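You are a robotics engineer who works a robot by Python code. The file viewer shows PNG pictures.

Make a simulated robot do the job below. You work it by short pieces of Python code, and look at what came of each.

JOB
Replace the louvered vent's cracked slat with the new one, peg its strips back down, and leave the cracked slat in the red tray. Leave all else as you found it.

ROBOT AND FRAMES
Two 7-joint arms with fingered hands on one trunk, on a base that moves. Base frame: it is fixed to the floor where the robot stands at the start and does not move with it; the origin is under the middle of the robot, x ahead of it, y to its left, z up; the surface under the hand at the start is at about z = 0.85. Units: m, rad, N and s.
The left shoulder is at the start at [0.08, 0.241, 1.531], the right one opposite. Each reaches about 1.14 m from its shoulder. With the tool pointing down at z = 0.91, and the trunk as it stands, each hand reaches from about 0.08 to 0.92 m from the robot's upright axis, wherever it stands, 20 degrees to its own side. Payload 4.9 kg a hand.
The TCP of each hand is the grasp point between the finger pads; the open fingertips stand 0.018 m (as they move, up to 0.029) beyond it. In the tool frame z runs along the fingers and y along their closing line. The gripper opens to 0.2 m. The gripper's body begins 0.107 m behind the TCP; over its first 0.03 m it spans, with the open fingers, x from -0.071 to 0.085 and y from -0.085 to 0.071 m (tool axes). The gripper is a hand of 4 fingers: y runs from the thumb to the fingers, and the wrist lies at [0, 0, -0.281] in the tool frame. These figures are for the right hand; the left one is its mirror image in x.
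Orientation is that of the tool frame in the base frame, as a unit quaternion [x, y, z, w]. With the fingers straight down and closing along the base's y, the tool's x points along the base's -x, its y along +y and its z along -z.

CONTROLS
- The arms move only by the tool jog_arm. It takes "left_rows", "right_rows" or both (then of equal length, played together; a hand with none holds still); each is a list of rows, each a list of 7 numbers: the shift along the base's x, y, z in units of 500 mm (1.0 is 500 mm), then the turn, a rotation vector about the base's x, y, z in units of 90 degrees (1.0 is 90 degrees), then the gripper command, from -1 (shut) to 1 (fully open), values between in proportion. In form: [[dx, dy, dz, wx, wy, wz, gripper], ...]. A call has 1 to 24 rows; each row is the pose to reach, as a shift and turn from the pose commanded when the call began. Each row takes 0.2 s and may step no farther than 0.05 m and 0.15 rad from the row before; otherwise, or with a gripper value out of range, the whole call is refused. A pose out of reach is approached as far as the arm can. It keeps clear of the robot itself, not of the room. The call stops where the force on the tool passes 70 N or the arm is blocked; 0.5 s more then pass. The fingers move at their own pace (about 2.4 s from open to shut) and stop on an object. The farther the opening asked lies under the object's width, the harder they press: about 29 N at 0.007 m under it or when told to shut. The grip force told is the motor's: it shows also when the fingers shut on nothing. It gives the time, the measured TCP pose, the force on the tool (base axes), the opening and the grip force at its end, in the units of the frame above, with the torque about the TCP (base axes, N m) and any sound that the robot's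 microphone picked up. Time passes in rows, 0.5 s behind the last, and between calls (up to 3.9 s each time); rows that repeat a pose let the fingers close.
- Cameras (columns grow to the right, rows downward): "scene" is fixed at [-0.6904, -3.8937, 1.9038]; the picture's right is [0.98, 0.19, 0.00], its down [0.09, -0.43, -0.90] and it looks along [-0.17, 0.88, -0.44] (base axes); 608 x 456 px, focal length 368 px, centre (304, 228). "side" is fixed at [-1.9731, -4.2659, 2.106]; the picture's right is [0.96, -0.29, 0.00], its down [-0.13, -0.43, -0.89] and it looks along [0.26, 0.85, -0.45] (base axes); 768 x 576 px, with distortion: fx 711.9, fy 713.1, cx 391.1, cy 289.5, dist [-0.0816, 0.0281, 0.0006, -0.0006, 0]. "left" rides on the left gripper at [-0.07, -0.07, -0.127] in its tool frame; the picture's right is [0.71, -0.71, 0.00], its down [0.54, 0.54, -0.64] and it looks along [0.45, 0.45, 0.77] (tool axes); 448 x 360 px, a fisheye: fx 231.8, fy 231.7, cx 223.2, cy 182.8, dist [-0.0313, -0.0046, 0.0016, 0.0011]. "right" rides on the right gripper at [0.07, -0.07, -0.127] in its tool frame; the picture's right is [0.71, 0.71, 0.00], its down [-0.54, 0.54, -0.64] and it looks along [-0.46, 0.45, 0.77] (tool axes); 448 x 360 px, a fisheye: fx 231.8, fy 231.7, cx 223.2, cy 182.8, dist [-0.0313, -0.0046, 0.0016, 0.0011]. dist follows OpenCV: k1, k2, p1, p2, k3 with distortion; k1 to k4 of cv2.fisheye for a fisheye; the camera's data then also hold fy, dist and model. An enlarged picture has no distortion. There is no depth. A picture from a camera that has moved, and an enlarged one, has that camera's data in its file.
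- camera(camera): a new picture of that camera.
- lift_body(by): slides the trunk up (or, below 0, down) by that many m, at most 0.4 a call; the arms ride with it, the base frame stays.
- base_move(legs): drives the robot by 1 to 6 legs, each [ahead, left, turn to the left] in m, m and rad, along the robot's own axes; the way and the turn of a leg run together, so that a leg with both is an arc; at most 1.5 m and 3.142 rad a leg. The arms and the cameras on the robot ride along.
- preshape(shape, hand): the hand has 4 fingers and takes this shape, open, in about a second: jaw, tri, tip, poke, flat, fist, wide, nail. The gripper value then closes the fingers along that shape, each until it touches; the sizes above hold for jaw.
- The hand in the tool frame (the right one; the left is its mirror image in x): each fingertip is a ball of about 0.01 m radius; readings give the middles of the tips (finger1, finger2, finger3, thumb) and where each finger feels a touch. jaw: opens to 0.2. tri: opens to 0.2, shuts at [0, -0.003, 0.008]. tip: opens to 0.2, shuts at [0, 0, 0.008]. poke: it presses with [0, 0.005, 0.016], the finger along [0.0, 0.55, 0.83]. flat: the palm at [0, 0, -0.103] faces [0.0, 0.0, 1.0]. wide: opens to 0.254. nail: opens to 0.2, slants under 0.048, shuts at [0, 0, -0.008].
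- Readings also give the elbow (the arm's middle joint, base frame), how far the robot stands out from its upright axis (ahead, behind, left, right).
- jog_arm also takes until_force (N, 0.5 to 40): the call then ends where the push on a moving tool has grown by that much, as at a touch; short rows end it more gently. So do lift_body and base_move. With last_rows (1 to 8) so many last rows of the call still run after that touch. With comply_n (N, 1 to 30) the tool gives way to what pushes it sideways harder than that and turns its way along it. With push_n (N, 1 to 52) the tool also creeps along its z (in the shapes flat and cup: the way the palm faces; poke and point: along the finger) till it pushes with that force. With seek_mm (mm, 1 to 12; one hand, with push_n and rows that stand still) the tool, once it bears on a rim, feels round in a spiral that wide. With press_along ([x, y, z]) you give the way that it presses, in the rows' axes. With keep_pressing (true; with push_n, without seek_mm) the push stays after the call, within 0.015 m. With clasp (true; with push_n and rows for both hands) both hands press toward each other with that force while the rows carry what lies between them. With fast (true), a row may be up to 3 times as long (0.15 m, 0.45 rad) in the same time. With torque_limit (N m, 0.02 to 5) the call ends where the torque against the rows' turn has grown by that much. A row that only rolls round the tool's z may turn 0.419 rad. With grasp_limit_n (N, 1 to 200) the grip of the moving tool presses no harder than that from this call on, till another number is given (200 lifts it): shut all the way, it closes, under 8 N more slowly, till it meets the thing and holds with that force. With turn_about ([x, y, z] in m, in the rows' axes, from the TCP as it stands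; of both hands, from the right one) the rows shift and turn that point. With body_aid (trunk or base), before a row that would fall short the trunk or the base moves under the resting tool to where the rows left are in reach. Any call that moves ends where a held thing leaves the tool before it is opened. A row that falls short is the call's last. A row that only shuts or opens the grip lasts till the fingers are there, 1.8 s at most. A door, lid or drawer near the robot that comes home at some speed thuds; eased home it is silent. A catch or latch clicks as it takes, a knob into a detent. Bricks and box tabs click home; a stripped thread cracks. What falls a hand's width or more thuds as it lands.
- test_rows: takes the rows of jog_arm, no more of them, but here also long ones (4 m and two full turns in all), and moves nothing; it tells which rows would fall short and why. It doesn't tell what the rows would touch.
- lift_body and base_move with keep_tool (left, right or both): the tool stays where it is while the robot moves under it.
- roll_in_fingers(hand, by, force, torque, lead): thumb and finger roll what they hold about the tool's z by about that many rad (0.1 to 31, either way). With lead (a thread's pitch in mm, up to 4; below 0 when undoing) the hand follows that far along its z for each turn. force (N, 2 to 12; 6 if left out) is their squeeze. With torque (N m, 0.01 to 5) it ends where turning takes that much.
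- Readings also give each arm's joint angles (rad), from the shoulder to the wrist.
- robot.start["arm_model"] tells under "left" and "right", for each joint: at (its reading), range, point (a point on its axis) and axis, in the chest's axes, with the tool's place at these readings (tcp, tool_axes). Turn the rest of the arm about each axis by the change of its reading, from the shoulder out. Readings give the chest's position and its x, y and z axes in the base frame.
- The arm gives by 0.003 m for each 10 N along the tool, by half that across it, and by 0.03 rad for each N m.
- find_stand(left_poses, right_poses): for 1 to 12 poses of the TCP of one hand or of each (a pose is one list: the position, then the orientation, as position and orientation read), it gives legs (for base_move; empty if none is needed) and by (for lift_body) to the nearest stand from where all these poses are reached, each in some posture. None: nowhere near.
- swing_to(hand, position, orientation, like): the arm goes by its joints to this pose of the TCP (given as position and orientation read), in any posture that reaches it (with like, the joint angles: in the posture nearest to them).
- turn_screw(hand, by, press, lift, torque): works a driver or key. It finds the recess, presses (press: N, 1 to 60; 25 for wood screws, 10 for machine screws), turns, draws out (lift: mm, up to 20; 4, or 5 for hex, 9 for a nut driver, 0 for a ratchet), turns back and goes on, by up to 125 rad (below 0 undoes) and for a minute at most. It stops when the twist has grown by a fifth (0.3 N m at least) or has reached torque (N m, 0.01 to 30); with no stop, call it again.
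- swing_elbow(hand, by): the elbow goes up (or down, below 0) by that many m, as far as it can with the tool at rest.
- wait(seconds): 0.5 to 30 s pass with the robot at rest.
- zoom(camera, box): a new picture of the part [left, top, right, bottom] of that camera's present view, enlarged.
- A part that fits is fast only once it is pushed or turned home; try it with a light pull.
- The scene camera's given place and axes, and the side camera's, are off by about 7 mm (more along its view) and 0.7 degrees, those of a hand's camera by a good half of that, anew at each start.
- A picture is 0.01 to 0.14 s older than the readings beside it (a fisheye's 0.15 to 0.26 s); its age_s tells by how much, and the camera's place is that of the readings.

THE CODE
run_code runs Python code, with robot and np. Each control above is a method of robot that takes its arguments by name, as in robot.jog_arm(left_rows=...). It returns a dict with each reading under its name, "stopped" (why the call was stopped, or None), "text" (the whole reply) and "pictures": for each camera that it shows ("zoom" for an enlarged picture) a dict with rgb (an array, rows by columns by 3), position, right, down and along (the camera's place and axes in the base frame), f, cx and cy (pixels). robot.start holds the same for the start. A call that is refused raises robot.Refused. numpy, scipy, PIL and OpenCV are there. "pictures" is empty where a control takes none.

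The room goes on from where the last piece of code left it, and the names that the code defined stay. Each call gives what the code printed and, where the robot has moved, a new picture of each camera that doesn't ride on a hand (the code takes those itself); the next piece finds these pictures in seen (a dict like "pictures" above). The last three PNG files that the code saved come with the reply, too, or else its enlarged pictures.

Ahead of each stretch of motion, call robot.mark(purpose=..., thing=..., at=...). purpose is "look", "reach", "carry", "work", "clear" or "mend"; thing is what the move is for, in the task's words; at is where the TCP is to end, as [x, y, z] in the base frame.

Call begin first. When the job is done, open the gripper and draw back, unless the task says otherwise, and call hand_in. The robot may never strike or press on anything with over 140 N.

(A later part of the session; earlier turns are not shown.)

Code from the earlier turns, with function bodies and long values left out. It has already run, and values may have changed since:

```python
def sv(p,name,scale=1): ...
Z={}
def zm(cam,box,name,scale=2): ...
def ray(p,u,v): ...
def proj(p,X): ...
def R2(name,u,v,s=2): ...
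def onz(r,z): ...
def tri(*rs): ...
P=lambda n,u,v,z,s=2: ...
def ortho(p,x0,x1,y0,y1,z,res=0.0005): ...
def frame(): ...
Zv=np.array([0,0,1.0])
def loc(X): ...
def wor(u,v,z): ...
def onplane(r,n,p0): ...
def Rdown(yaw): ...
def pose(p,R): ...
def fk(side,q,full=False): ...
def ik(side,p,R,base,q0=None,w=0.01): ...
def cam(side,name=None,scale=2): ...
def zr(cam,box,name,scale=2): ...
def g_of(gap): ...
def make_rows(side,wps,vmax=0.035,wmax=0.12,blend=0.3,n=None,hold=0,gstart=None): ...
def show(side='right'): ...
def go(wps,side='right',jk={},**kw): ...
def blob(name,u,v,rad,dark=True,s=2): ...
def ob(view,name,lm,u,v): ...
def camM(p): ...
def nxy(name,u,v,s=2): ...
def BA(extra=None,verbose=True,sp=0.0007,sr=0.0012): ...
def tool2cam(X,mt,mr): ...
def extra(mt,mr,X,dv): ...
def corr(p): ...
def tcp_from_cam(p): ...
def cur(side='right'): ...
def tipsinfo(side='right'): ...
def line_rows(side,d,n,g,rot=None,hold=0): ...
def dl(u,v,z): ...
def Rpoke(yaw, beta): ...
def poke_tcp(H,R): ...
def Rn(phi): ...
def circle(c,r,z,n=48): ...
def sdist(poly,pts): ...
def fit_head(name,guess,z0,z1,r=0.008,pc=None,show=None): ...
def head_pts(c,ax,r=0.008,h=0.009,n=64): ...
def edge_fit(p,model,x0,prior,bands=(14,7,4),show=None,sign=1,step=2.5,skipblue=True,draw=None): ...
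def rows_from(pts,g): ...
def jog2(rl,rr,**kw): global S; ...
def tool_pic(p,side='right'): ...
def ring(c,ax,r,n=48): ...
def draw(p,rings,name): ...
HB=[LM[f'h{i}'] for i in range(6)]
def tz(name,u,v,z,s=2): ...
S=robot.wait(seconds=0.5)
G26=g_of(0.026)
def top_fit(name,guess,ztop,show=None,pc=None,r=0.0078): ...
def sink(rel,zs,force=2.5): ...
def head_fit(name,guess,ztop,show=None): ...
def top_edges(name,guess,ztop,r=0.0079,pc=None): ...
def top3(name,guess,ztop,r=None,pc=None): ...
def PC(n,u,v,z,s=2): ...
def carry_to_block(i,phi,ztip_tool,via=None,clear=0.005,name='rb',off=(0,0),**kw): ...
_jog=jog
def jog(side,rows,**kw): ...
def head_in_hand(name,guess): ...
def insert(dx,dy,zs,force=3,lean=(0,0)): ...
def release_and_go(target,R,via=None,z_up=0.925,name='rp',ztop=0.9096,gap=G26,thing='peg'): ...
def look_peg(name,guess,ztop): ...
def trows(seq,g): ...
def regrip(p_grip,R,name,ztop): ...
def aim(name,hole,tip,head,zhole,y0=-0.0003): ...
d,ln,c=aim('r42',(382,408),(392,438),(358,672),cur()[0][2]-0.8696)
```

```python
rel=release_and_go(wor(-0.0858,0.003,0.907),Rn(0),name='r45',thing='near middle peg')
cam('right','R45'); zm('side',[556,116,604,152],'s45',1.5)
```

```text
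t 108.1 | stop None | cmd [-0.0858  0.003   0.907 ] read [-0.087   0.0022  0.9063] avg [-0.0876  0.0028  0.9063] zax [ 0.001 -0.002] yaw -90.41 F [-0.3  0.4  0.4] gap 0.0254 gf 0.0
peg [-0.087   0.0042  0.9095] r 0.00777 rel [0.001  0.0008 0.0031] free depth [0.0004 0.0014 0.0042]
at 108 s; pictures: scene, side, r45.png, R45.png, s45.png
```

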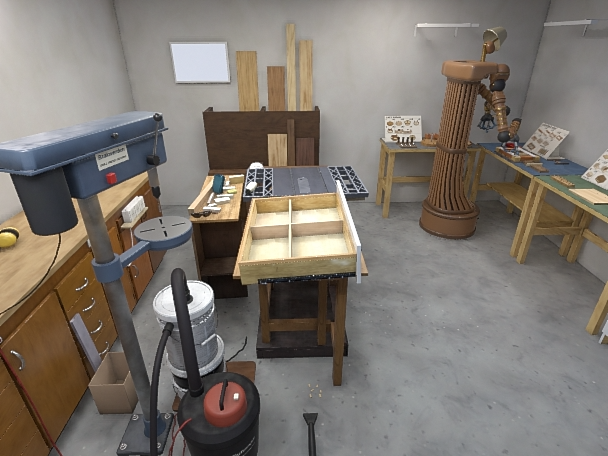

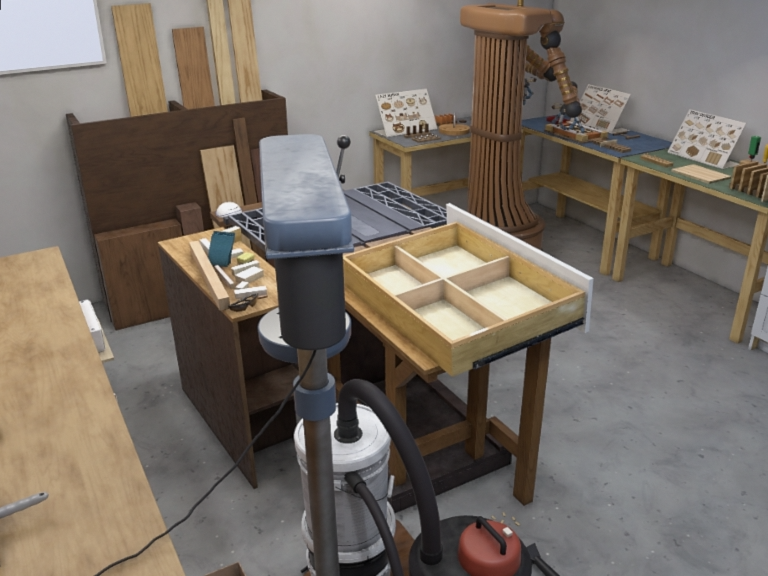

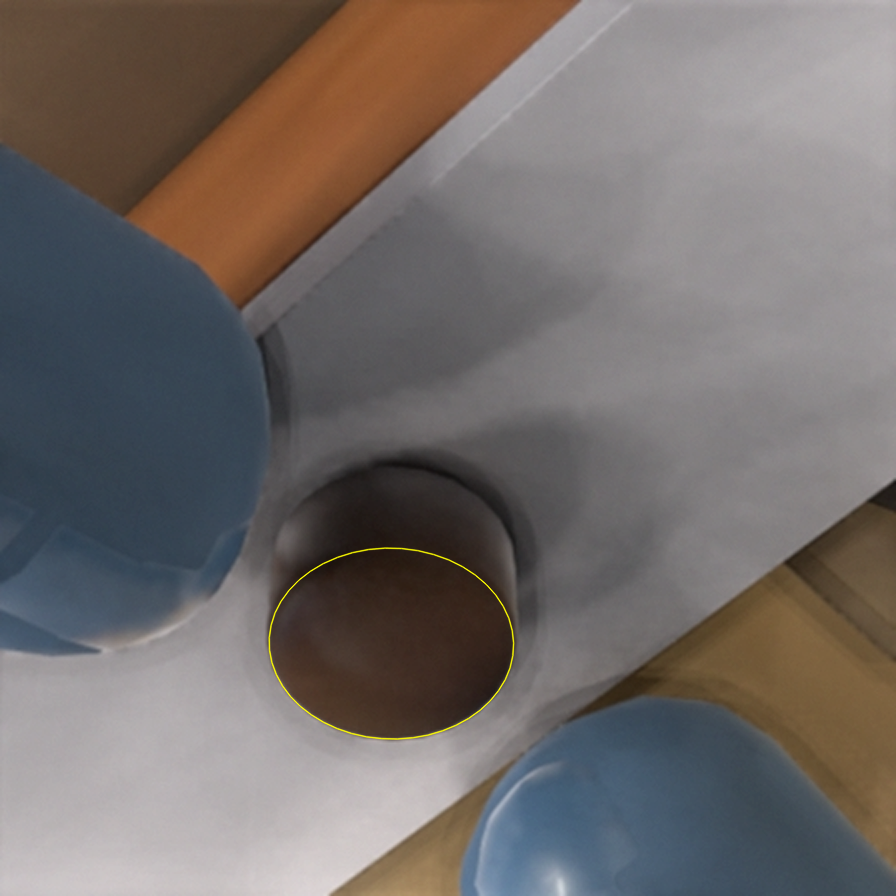

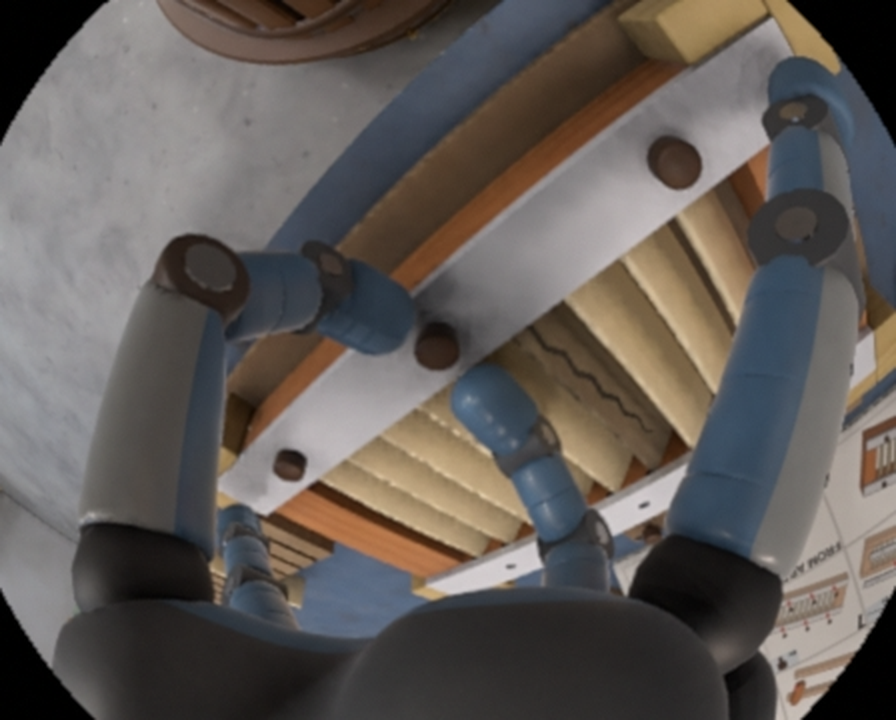

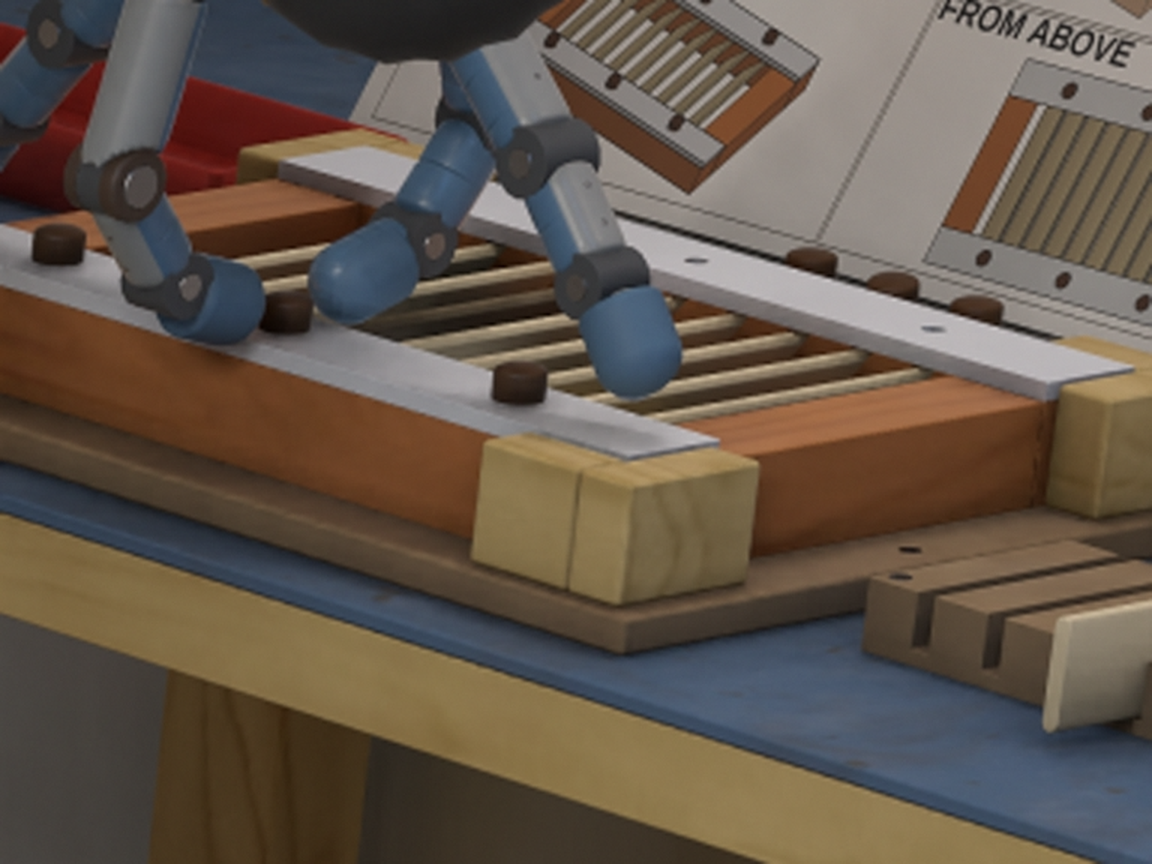

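```python
sink(rel,(0.002,0.004,0.006,0.008,0.010,0.012))
pg=cur()[0].copy()
robot.mark(purpose='work',thing='near middle peg',at=list(pg+Zv*0.03))
_jog('right',[[0,0,0,0,0,0,-1.0]]*2,grasp_limit_n=28); tipsinfo()
_jog('right',rows_from([Zv*z for z in (0.003,0.006,0.009)],-1.0)); tipsinfo()
zm('side',[548,116,588,146],'s46',1.5)
```

```text
t 109.5 | stop stopped in row 4 (right hand): the force on the tool changed by as much as was asked; the commanded pose now lies on the row's line, as far along as the tool got | cmd [-0.0859  0.0039  0.8946] read [-0.085   0.0053  0.9011] avg [-0.085   0.0046  0.9017] zax [ 0.001 -0.002] yaw -90.41 F [-0.1 -0.1  0.3] gap 0.0257 gf 0.0
t 110.6 | stop None | cmd [-0.085   0.0046  0.9017] read [-0.0848  0.0052  0.9018] avg [-0.0859  0.0046  0.9015] zax [ 0.001 -0.002] yaw -90.41 F [-1.1  0.4  0.3] gap 0.012 gf 28.1
  tips [[0.1402, -0.0001, -0.0087], [-0.0008, 0.0153, -0.0092], [-0.1389, -0.0004, -0.0077], [-0.0004, -0.0138, -0.0091]] {'left_mean force': [0.07, 0.25, -0.02], 'right_mean force': [-0.39, -0.01, 0.87], 'right_touch': [[0.1399, -0.0003, 0.0014], [-0.0011, 0.0072, -0.0048], [-0.1386, 0.0002, 0.0016], [-0.0005, -0.0079, -0.006]]}
t 111.7 | stop None | cmd [-0.085   0.0046  0.9107] read [-0.0846  0.0043  0.9108] avg [-0.0852  0.0038  0.9111] zax [ 0.001 -0.002] yaw -90.41 F [-0.9 -0.5 -0.2] gap 0.0076 gf 28.0
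  tips [[0.125, -0.0004, 0.0025], [0.0, 0.0153, -0.0078], [-0.1257, -0.0001, 0.0021], [-0.0002, -0.0142, -0.0074]] {'right_touch': [[0.1258, -0.0001, 0.0099], [-0.0021, 0.0083, 0.0002], [-0.125, -0.0004, 0.0098], [-0.0022, -0.008, 0.0005]]}
at 112 s; pictures: scene, side, s46.png
```

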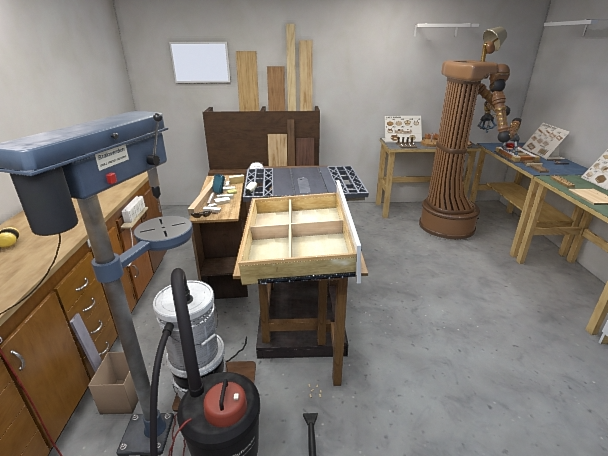

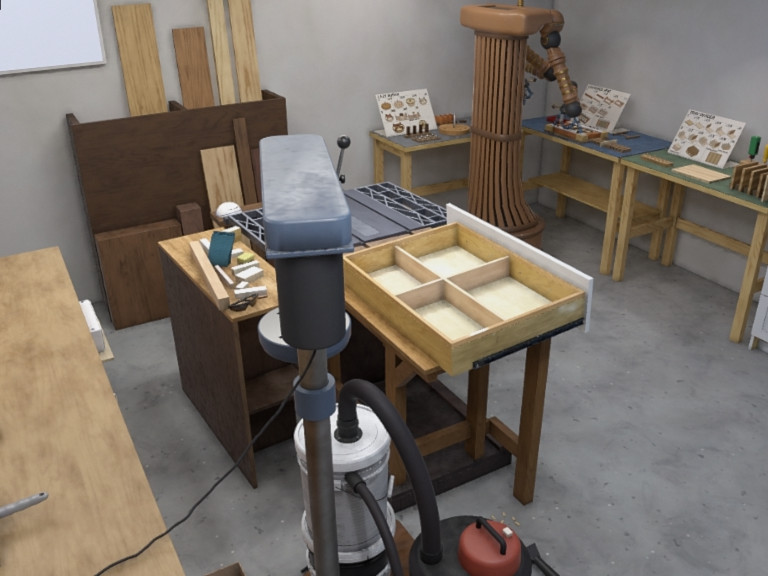

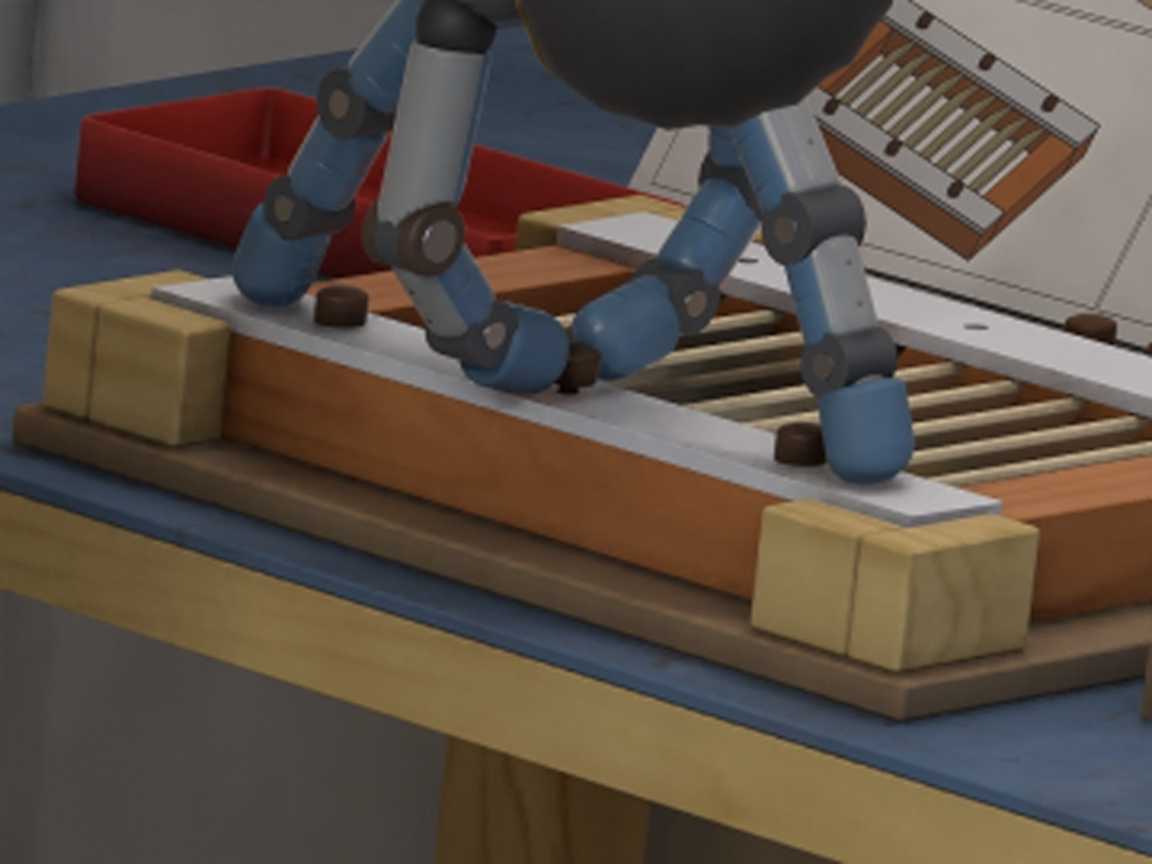

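```python
_jog('right',rows_from([Zv*z for z in (0.0005,0.001,0.0015,0.002)],-1.0)); tipsinfo()
zm('side',[548,116,588,146],'s47',1.5)
pg2=pg+dl(0,-0.002,0.001)
rel=regrip(pg2,Rn(0),'r47',0.9138)
zm('side',[548,116,588,146],'s48',1.5)
```

```text
t 112.6 | stop None | cmd [-0.085   0.0046  0.9127] read [-0.0857  0.0046  0.9122] avg [-0.0857  0.0041  0.9132] zax [ 0.004 -0.002] yaw -90.41 F [-1.  -0.1  2.7] gap 0.0074 gf 27.9
  tips [[0.1191, 0.0005, 0.0042], [0.0, 0.0153, -0.0078], [-0.1199, 0.0003, 0.0055], [0.0003, -0.0139, -0.0083]] {'right_touch': [[0.1202, 0.0007, 0.0135], [-0.0027, 0.0079, -0.0002], [-0.1176, 0.0006, 0.0113], [-0.0016, -0.0076, 0.0003]]}
t 114.3 | stop None | cmd [-0.085   0.0026  0.9027] read [-0.0859  0.0027  0.9031] avg [-0.0859  0.0023  0.903 ] zax [-0.001  0.002] yaw -89.93 F [-1.   0.7 -0.3] gap 0.0257 gf 0.0
peg [-0.0835 -0.0013  0.9138] r 0.00799 rel [ 0.0025 -0.0032  0.011 ] free depth [-0.0001 -0.0004  0.0152]
at 114 s; pictures: scene, side, s47.png, r47.png, s48.png
```

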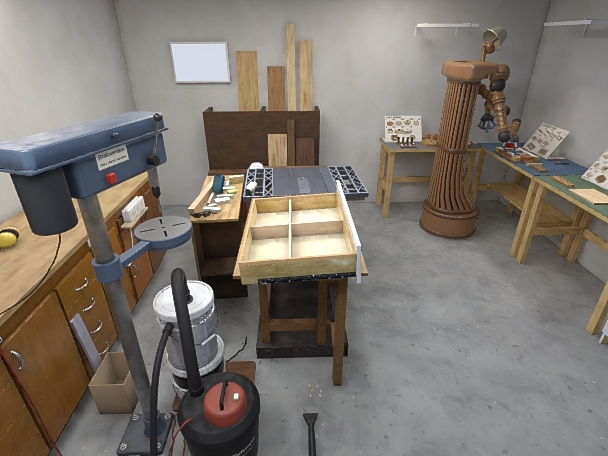

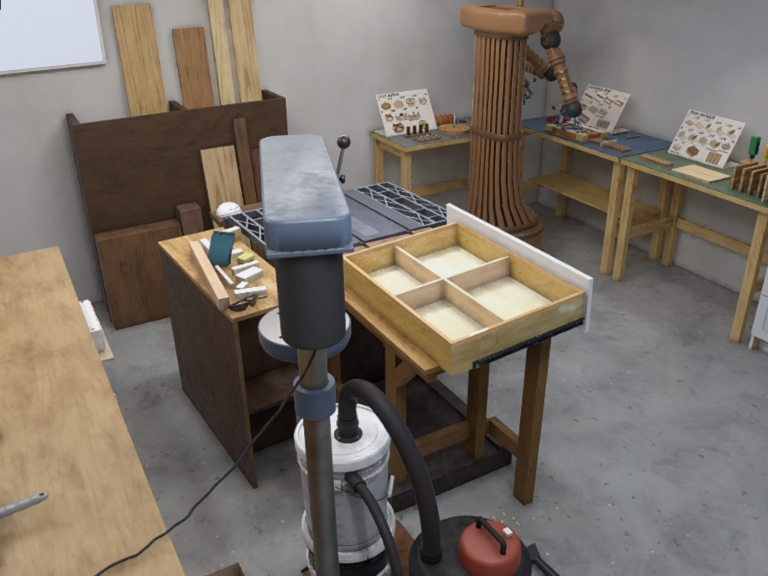

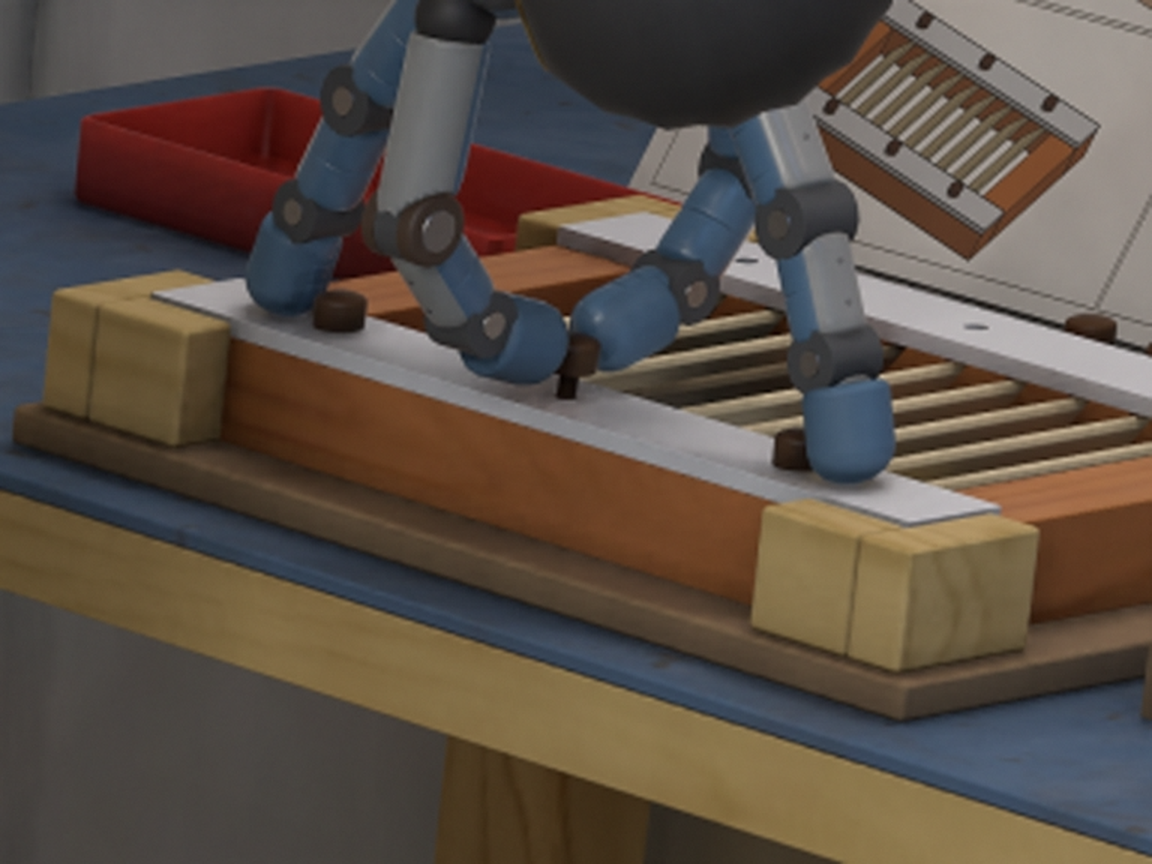

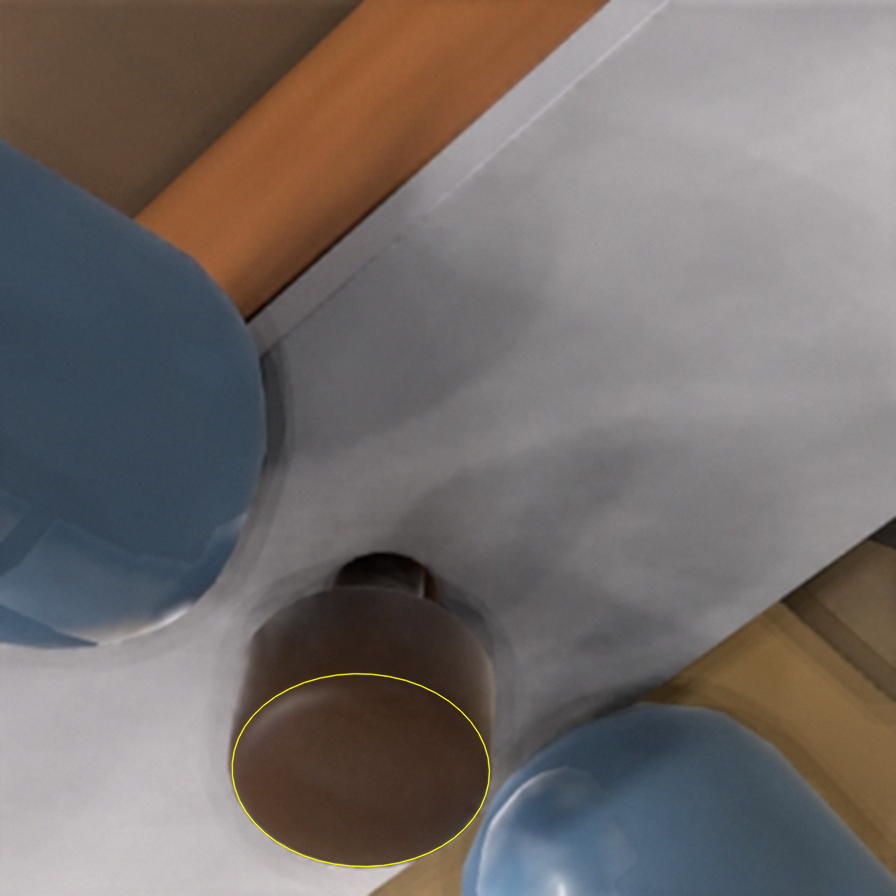

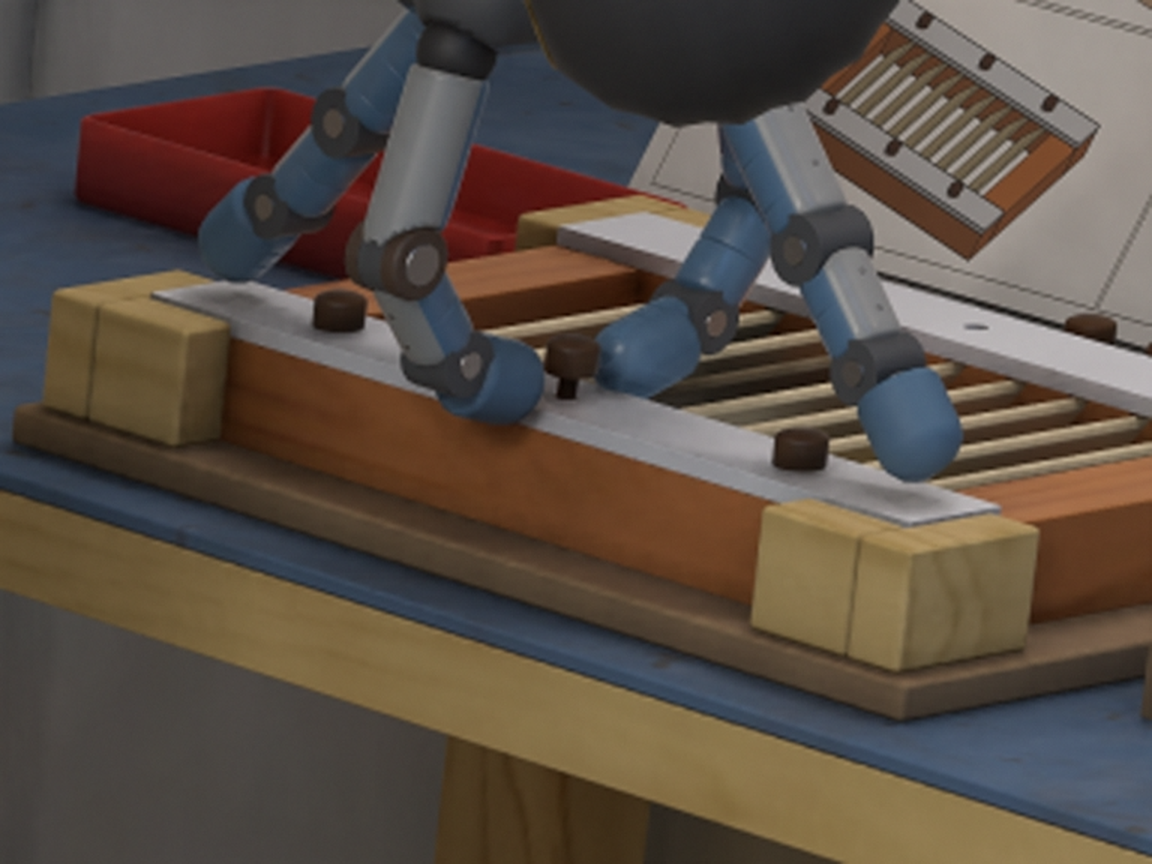

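```python
d0=dl(0.0009,-0.0014,0.002)
_jog('right',rows_from([d0],G26)+rows_from([d0]*2,-1.0),grasp_limit_n=12); tipsinfo()
jog('right',rows_from([Zv*z for z in (0.002,0.006,0.012,0.02,0.028)],-1.0)); tipsinfo()
if S['stopped'] is None and S['right_finger_gap']>0.005:
    l=loc(cur()[0])
    carry_to_block(3,17,0.0135,via=[(wor(l[0]+0.01,l[1],0.94),Rn(0))],name='r49')
```

```text
t 116.2 | stop None | cmd [-0.0841  0.0012  0.9047] read [-0.0845  0.0006  0.9063] avg [-0.085   0.0011  0.9063] zax [-0.001  0.002] yaw -89.93 F [-0.7 -0.4  5.2] gap 0.0119 gf 12.4
  tips [[0.1319, -0.0001, -0.0016], [0.0003, 0.0149, -0.0095], [-0.1308, -0.0005, -0.0023], [0.0004, -0.0146, -0.009]] {'left_mean force': [0.04, 0.22, -0.03], 'right_mean force': [-0.02, 0.26, 2.98], 'right_touch': [[0.1317, 0.0, 0.0059], [0.0005, 0.0078, -0.0098], [-0.1309, -0.0007, 0.0066], [0.0007, -0.0086, -0.0078]]}
t 117.7 | stop None | cmd [-0.0841  0.0012  0.9327] read [-0.0827  0.0006  0.9322] avg [-0.0833  0.0004  0.9328] zax [-0.001  0.002] yaw -89.93 F [-0.1  0.2  1.2] gap 0.0119 gf 12.0
  tips [[0.1173, 0.0003, 0.0065], [0.0003, 0.0149, -0.0095], [-0.1164, 0.0001, 0.0064], [0.0004, -0.0146, -0.009]] {'right_touch': [None, [0.0007, 0.0078, -0.0085], None, [0.0003, -0.0084, -0.0079]]}
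t 120.7 | stop None | cmd [0.1718 0.0819 0.8881] read [0.1708 0.083  0.8885] avg [0.1707 0.0828 0.8884] zax [-0.006 -0.001] yaw -106.81 F [-0.6  0.1 -1.2] gap 0.0119 gf 11.8
  tips [[0.1155, 0.0003, 0.006], [0.0003, 0.0149, -0.0095], [-0.115, 0.0, 0.0061], [0.0004, -0.0146, -0.009]] {'left_mean force': [-0.29, 0.23, 0.32], 'right_mean force': [0.04, 0.12, 0.59], 'right_touch': [None, [0.0009, 0.0076, -0.0091], None, [0.0008, -0.009, -0.0084]]}
at 121 s; pictures: scene, side, r49.png
```

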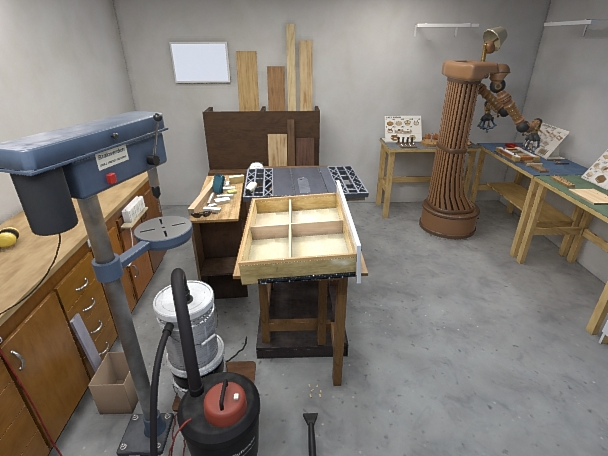

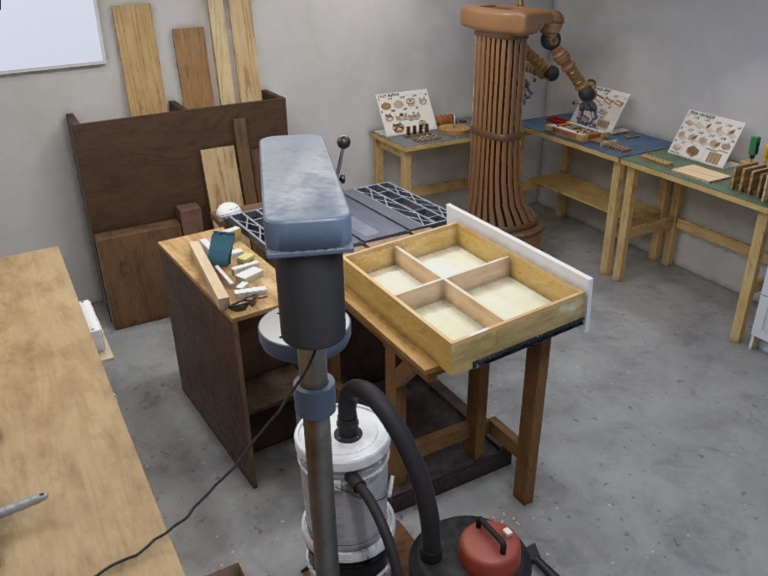

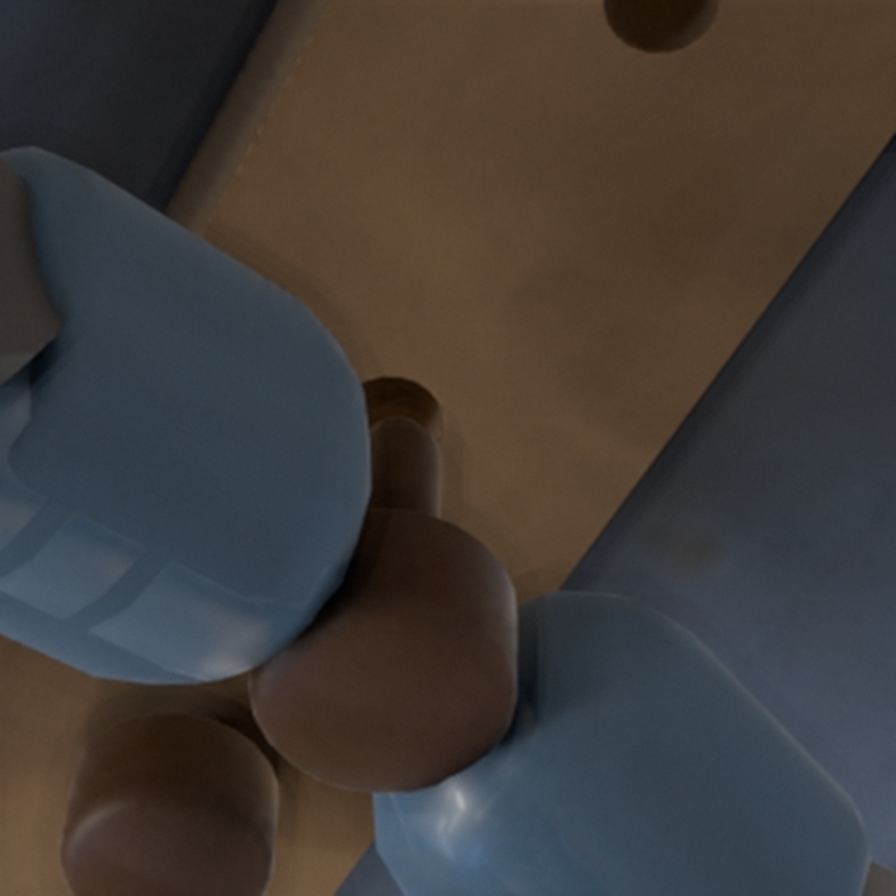

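```python
d,ln,c=aim('r49',(393,420),(398,452),(383,690),cur()[0][2]-0.8696); print(d,ln,c)
insert(d[0],d[1],(0.002,0.005,0.008,0.0115,0.015)); tipsinfo()
if S['stopped'] is None:
    rel=release_and_go(wor(-0.0858,0.1035,0.907),Rn(0),name='r50',thing='near left peg')
else: zm('right',[184,125,264,205],'r50')
```

```text
head [ 0.0018 -0.0003 -0.014 ] tip [ 0.0024 -0.0001  0.0098] hole [-0.0005  0.0021  0.0187]
[-0.0029  0.0022  0.0089] [0.0006 0.0002 0.0238] 0.0088896427511726
t 122.0 | stop None | cmd [0.1725 0.079  0.8733] read [0.1733 0.0784 0.8717] avg [0.1725 0.0782 0.8725] zax [-0.006 -0.001] yaw -106.81 F [-0.1 -0.2 -0.1] gap 0.0119 gf 12.2
  tips [[0.1155, 0.0003, 0.006], [0.0003, 0.0149, -0.0095], [-0.115, 0.0, 0.0061], [0.0004, -0.0146, -0.009]] {'right_touch': [None, [0.0009, 0.0078, -0.0087], None, [0.0007, -0.0078, -0.0092]]}
t 126.7 | stop None | cmd [-0.0858  0.1035  0.907 ] read [-0.0858  0.1045  0.9074] avg [-0.0867  0.1038  0.9076] zax [-0.006  0.001] yaw -89.93 F [ 0.4 -0.5 -0.2] gap 0.0252 gf 0.2
peg [-0.086   0.1017  0.9099] r 0.00775 rel [ 0.0017 -0.0014  0.0022] free depth [ 0.0012 -0.0009  0.003 ]
at 127 s; pictures: scene, side, r50.png
```

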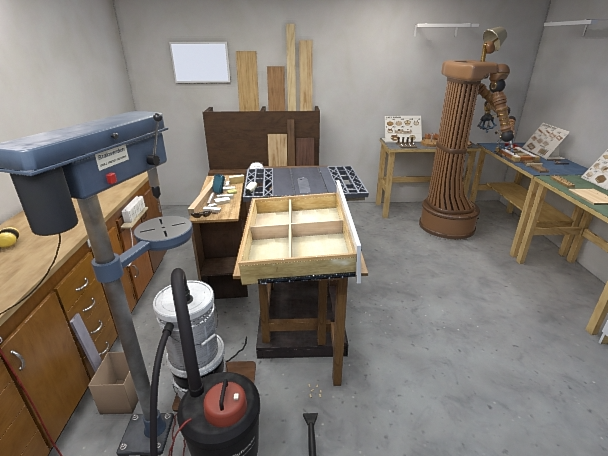

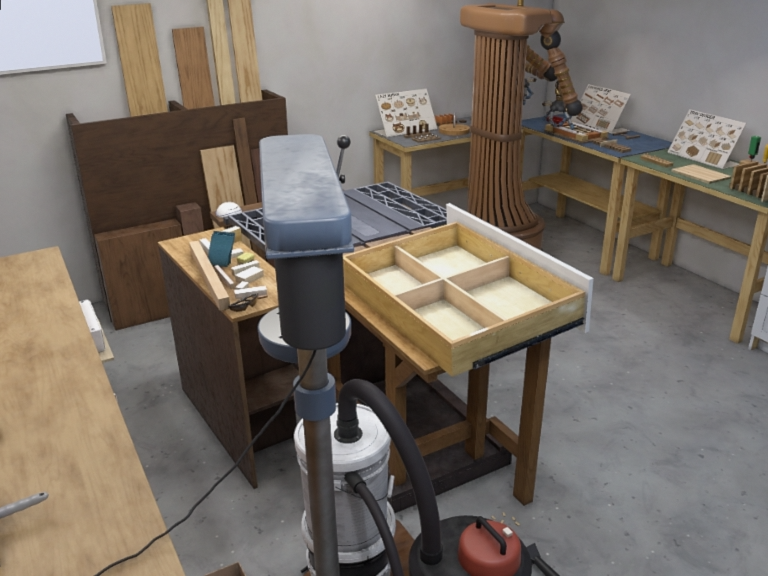

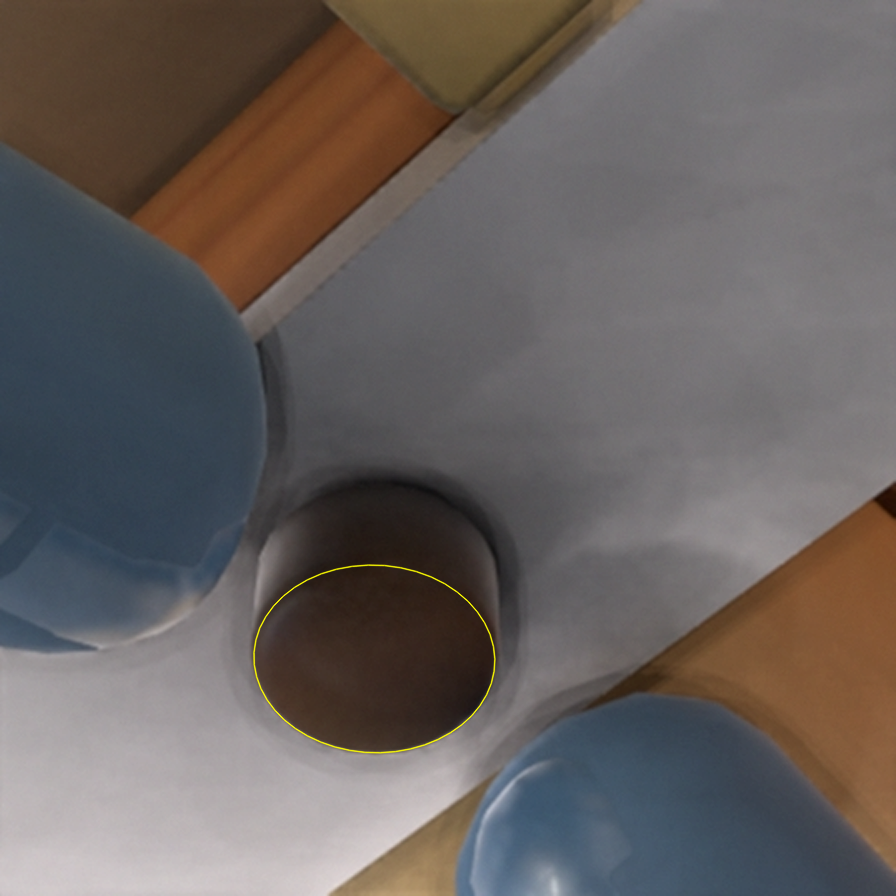

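```python
cam('right','R50'); zm('side',[570,118,602,142],'s50',1.5)
uv=proj(corr(Z['R50']),np.array([HB[3]+Zv*0.01]))[0]; print(uv)
zm('right',[int(uv[0])-40,int(uv[1])-40,int(uv[0])+40,int(uv[1])+40],'r50b')
```

```text
[329.9787 267.1697]
at 127 s; pictures: R50.png, s50.png, r50b.png
```

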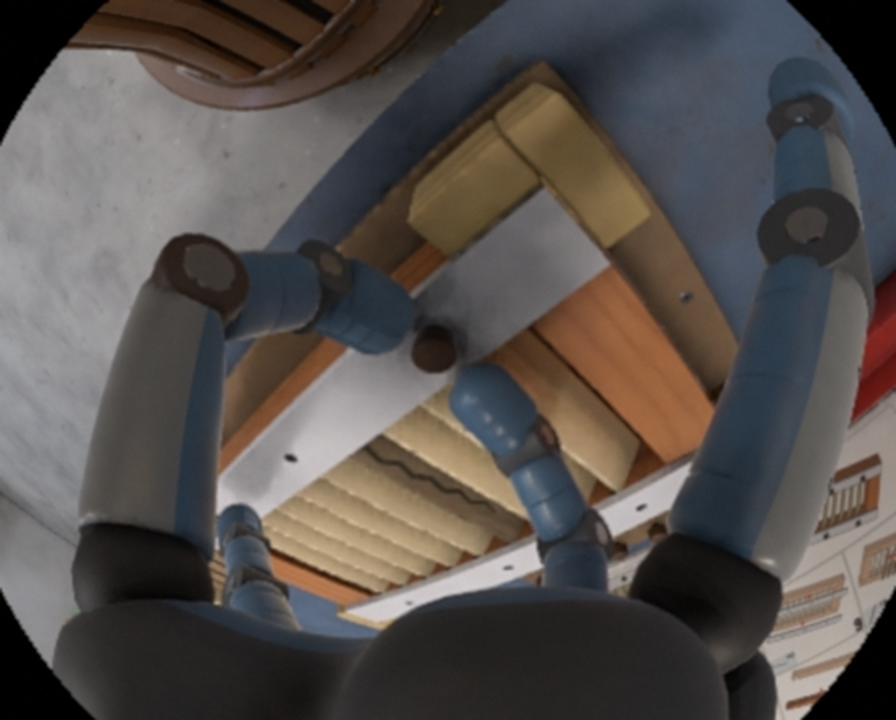

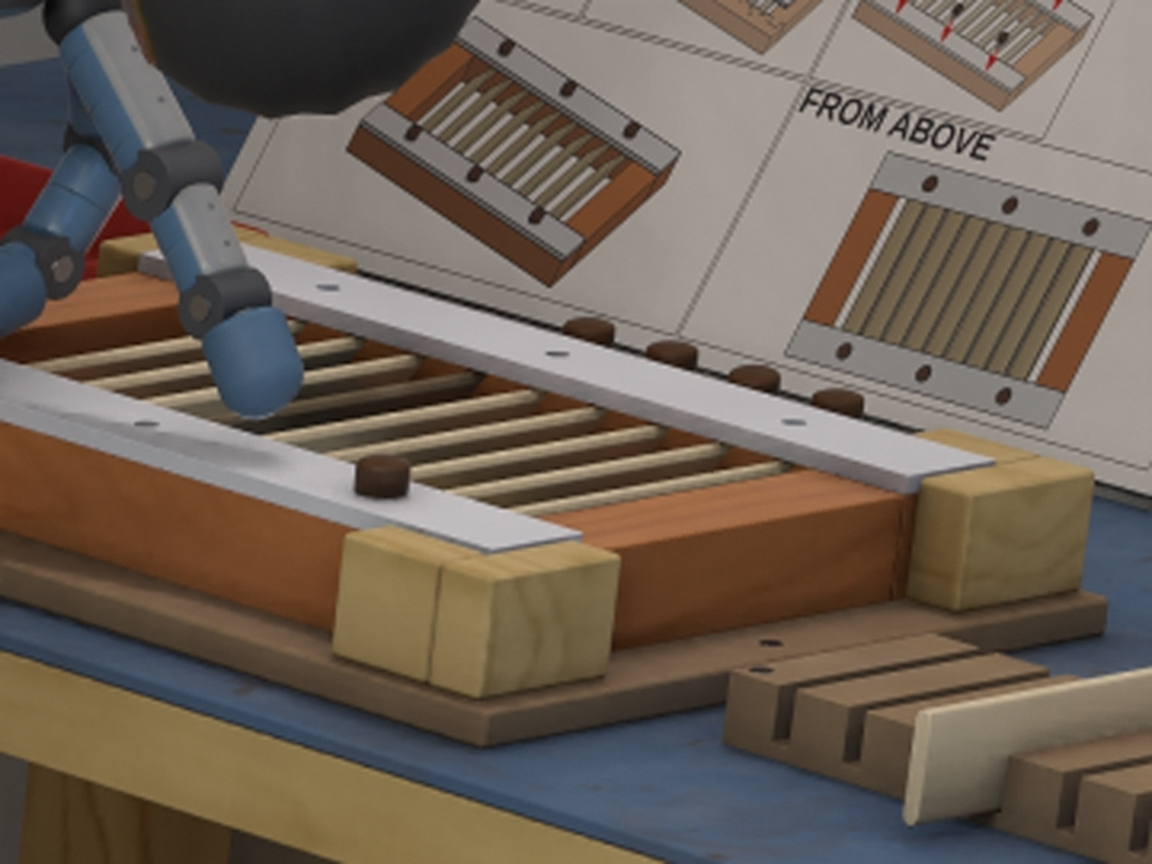

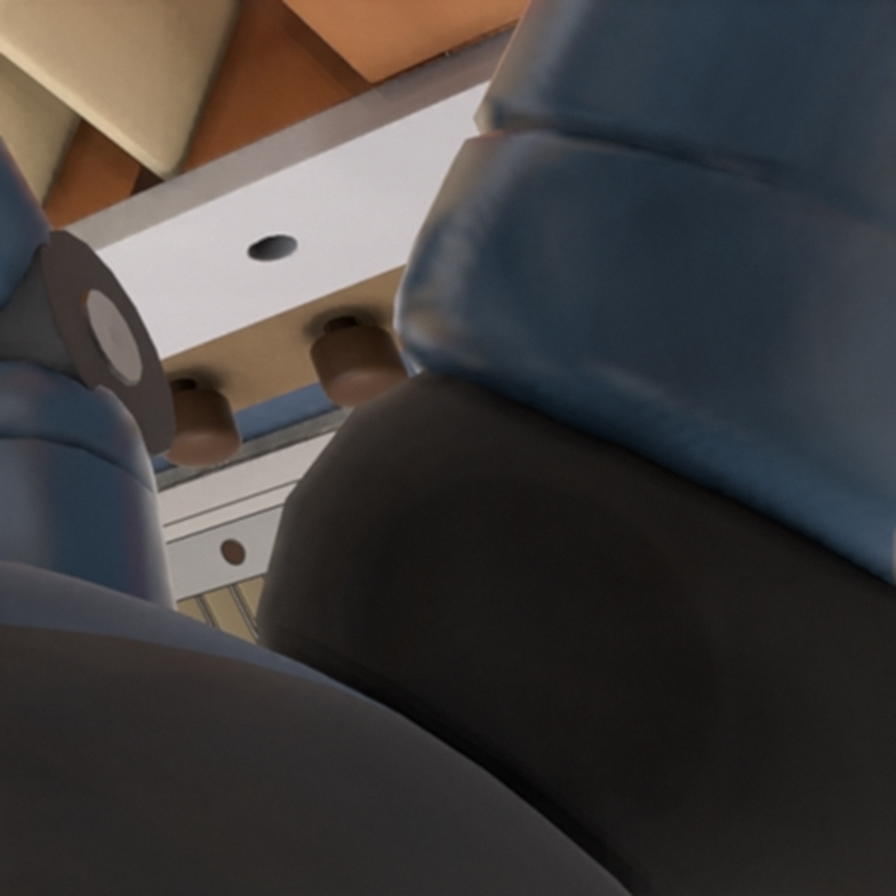

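```python
print([PC('r_d',u,v,0.872) for u,v in [(54,150),(128,193),(153,208),(345,321),(431,361),(434,378),(509,410),(520,427),(841,628),(755,774),(717,754),(702,745),(657,724),(641,714)]])
print([PC('r2_c',u,v,0.872) for u,v in [(432,673),(336,672),(308,672),(203,671),(175,671),(226,80),(102,78),(57,78)]])
def prise(sign,rel,name):
    sink(rel,(0.002,0.004,0.006,0.008,0.010,0.012))
    pg=cur()[0].copy()
    _jog('right',[[0,0,0,0,0,0,-1.0]]*3,grasp_limit_n=28); tipsinfo()
    seq=[(Zv*-0.0005,0.035),(Zv*0.0,0.068),(Zv*0.003,0.093),(Zv*0.006,0.115),(Zv*0.008,0.13),(Zv*0.009,0.135)]
    _jog('right',trows([(d,sign*t) for d,t in seq],-1.0)); tipsinfo(); print(S['right_ft_torque'])
    zm('side',[548,116,588,146] if sign>0 else [560,118,600,148],name,1.5)
    return pg
robot.mark(purpose='work',thing='near left peg',at=list(wor(-0.085,0.102,0.935)))
pg=prise(+1,rel,'s51')
```

```text
[array([-0.0622, -0.4927,  0.872 ]), array([-0.0627, -0.4733,  0.872 ]), array([-0.0627, -0.4665,  0.872 ]), array([-0.0636, -0.4106,  0.872 ]), array([-0.0672, -0.3838,  0.872 ]), array([-0.0627, -0.3817,  0.872 ]), array([-0.0668, -0.3573,  0.872 ]), array([-0.0636, -0.3524,  0.872 ]), array([-0.0614, -0.2215,  0.872 ]), array([ 0.0172, -0.2215,  0.872 ]), array([ 0.0171, -0.2401,  0.872 ]), array([ 0.0166, -0.2476,  0.872 ]), array([ 0.0177, -0.2681,  0.872 ]), array([ 0.0169, -0.2757,  0.872 ])]
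[array([ 0.0167, -0.2224,  0.872 ]), array([ 0.0167, -0.2426,  0.872 ]), array([ 0.0167, -0.2486,  0.872 ]), array([ 0.0167, -0.2707,  0.872 ]), array([ 0.0167, -0.2766,  0.872 ]), array([-0.0634, -0.2224,  0.872 ]), array([-0.0635, -0.2417,  0.872 ]), array([-0.0634, -0.2488,  0.872 ])]
t 128.3 | stop stopped in row 5 (right hand): the force on the tool changed by as much as was asked; the commanded pose now lies on the row's line, as far along as the tool got | cmd [-0.0848  0.1024  0.8953] read [-0.0841  0.1023  0.9026] avg [-0.0846  0.1011  0.9028] zax [-0.006  0.001] yaw -89.93 F [ 0.6  0.2 -0.1] gap 0.0265 gf 0.1
t 129.8 | stop None | cmd [-0.0846  0.1011  0.9028] read [-0.0845  0.1022  0.9027] avg [-0.0853  0.1018  0.9022] zax [-0.005 -0.007] yaw -90.09 F [-1.3  0.1  0.4] gap 0.0109 gf 28.1
  tips [[0.1307, -0.0002, -0.0023], [0.0001, 0.0141, -0.0093], [-0.1343, -0.0004, -0.004], [0.0002, -0.0137, -0.0094]] {'left_mean force': [-0.19, 0.08, -0.03], 'right_mean force': [-0.62, 0.04, 0.15], 'right_touch': [None, [0.0007, 0.008, -0.0003], [-0.135, -0.0003, 0.002], [0.0007, -0.0082, -0.0001]]}
t 131.5 | stop None | cmd [-0.0846  0.1011  0.9118] read [-0.084   0.101   0.9133] avg [-0.0848  0.1007  0.9136] zax [-0.001  0.091] yaw -89.99 F [-0.   0.8 10.7] gap 0.007 gf 27.8
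  tips [[0.1167, 0.0, 0.0051], [-0.0019, 0.0139, -0.0078], [-0.1335, 0.0, -0.0033], [-0.0002, -0.0133, -0.0074]] {'right_touch': [None, [-0.001, 0.0077, 0.0009], [-0.1347, -0.0005, 0.0021], [0.0007, -0.0077, 0.0011]]}
[-1.38, -0.31, 0.07]
at 131 s; pictures: scene, side, s51.png
```

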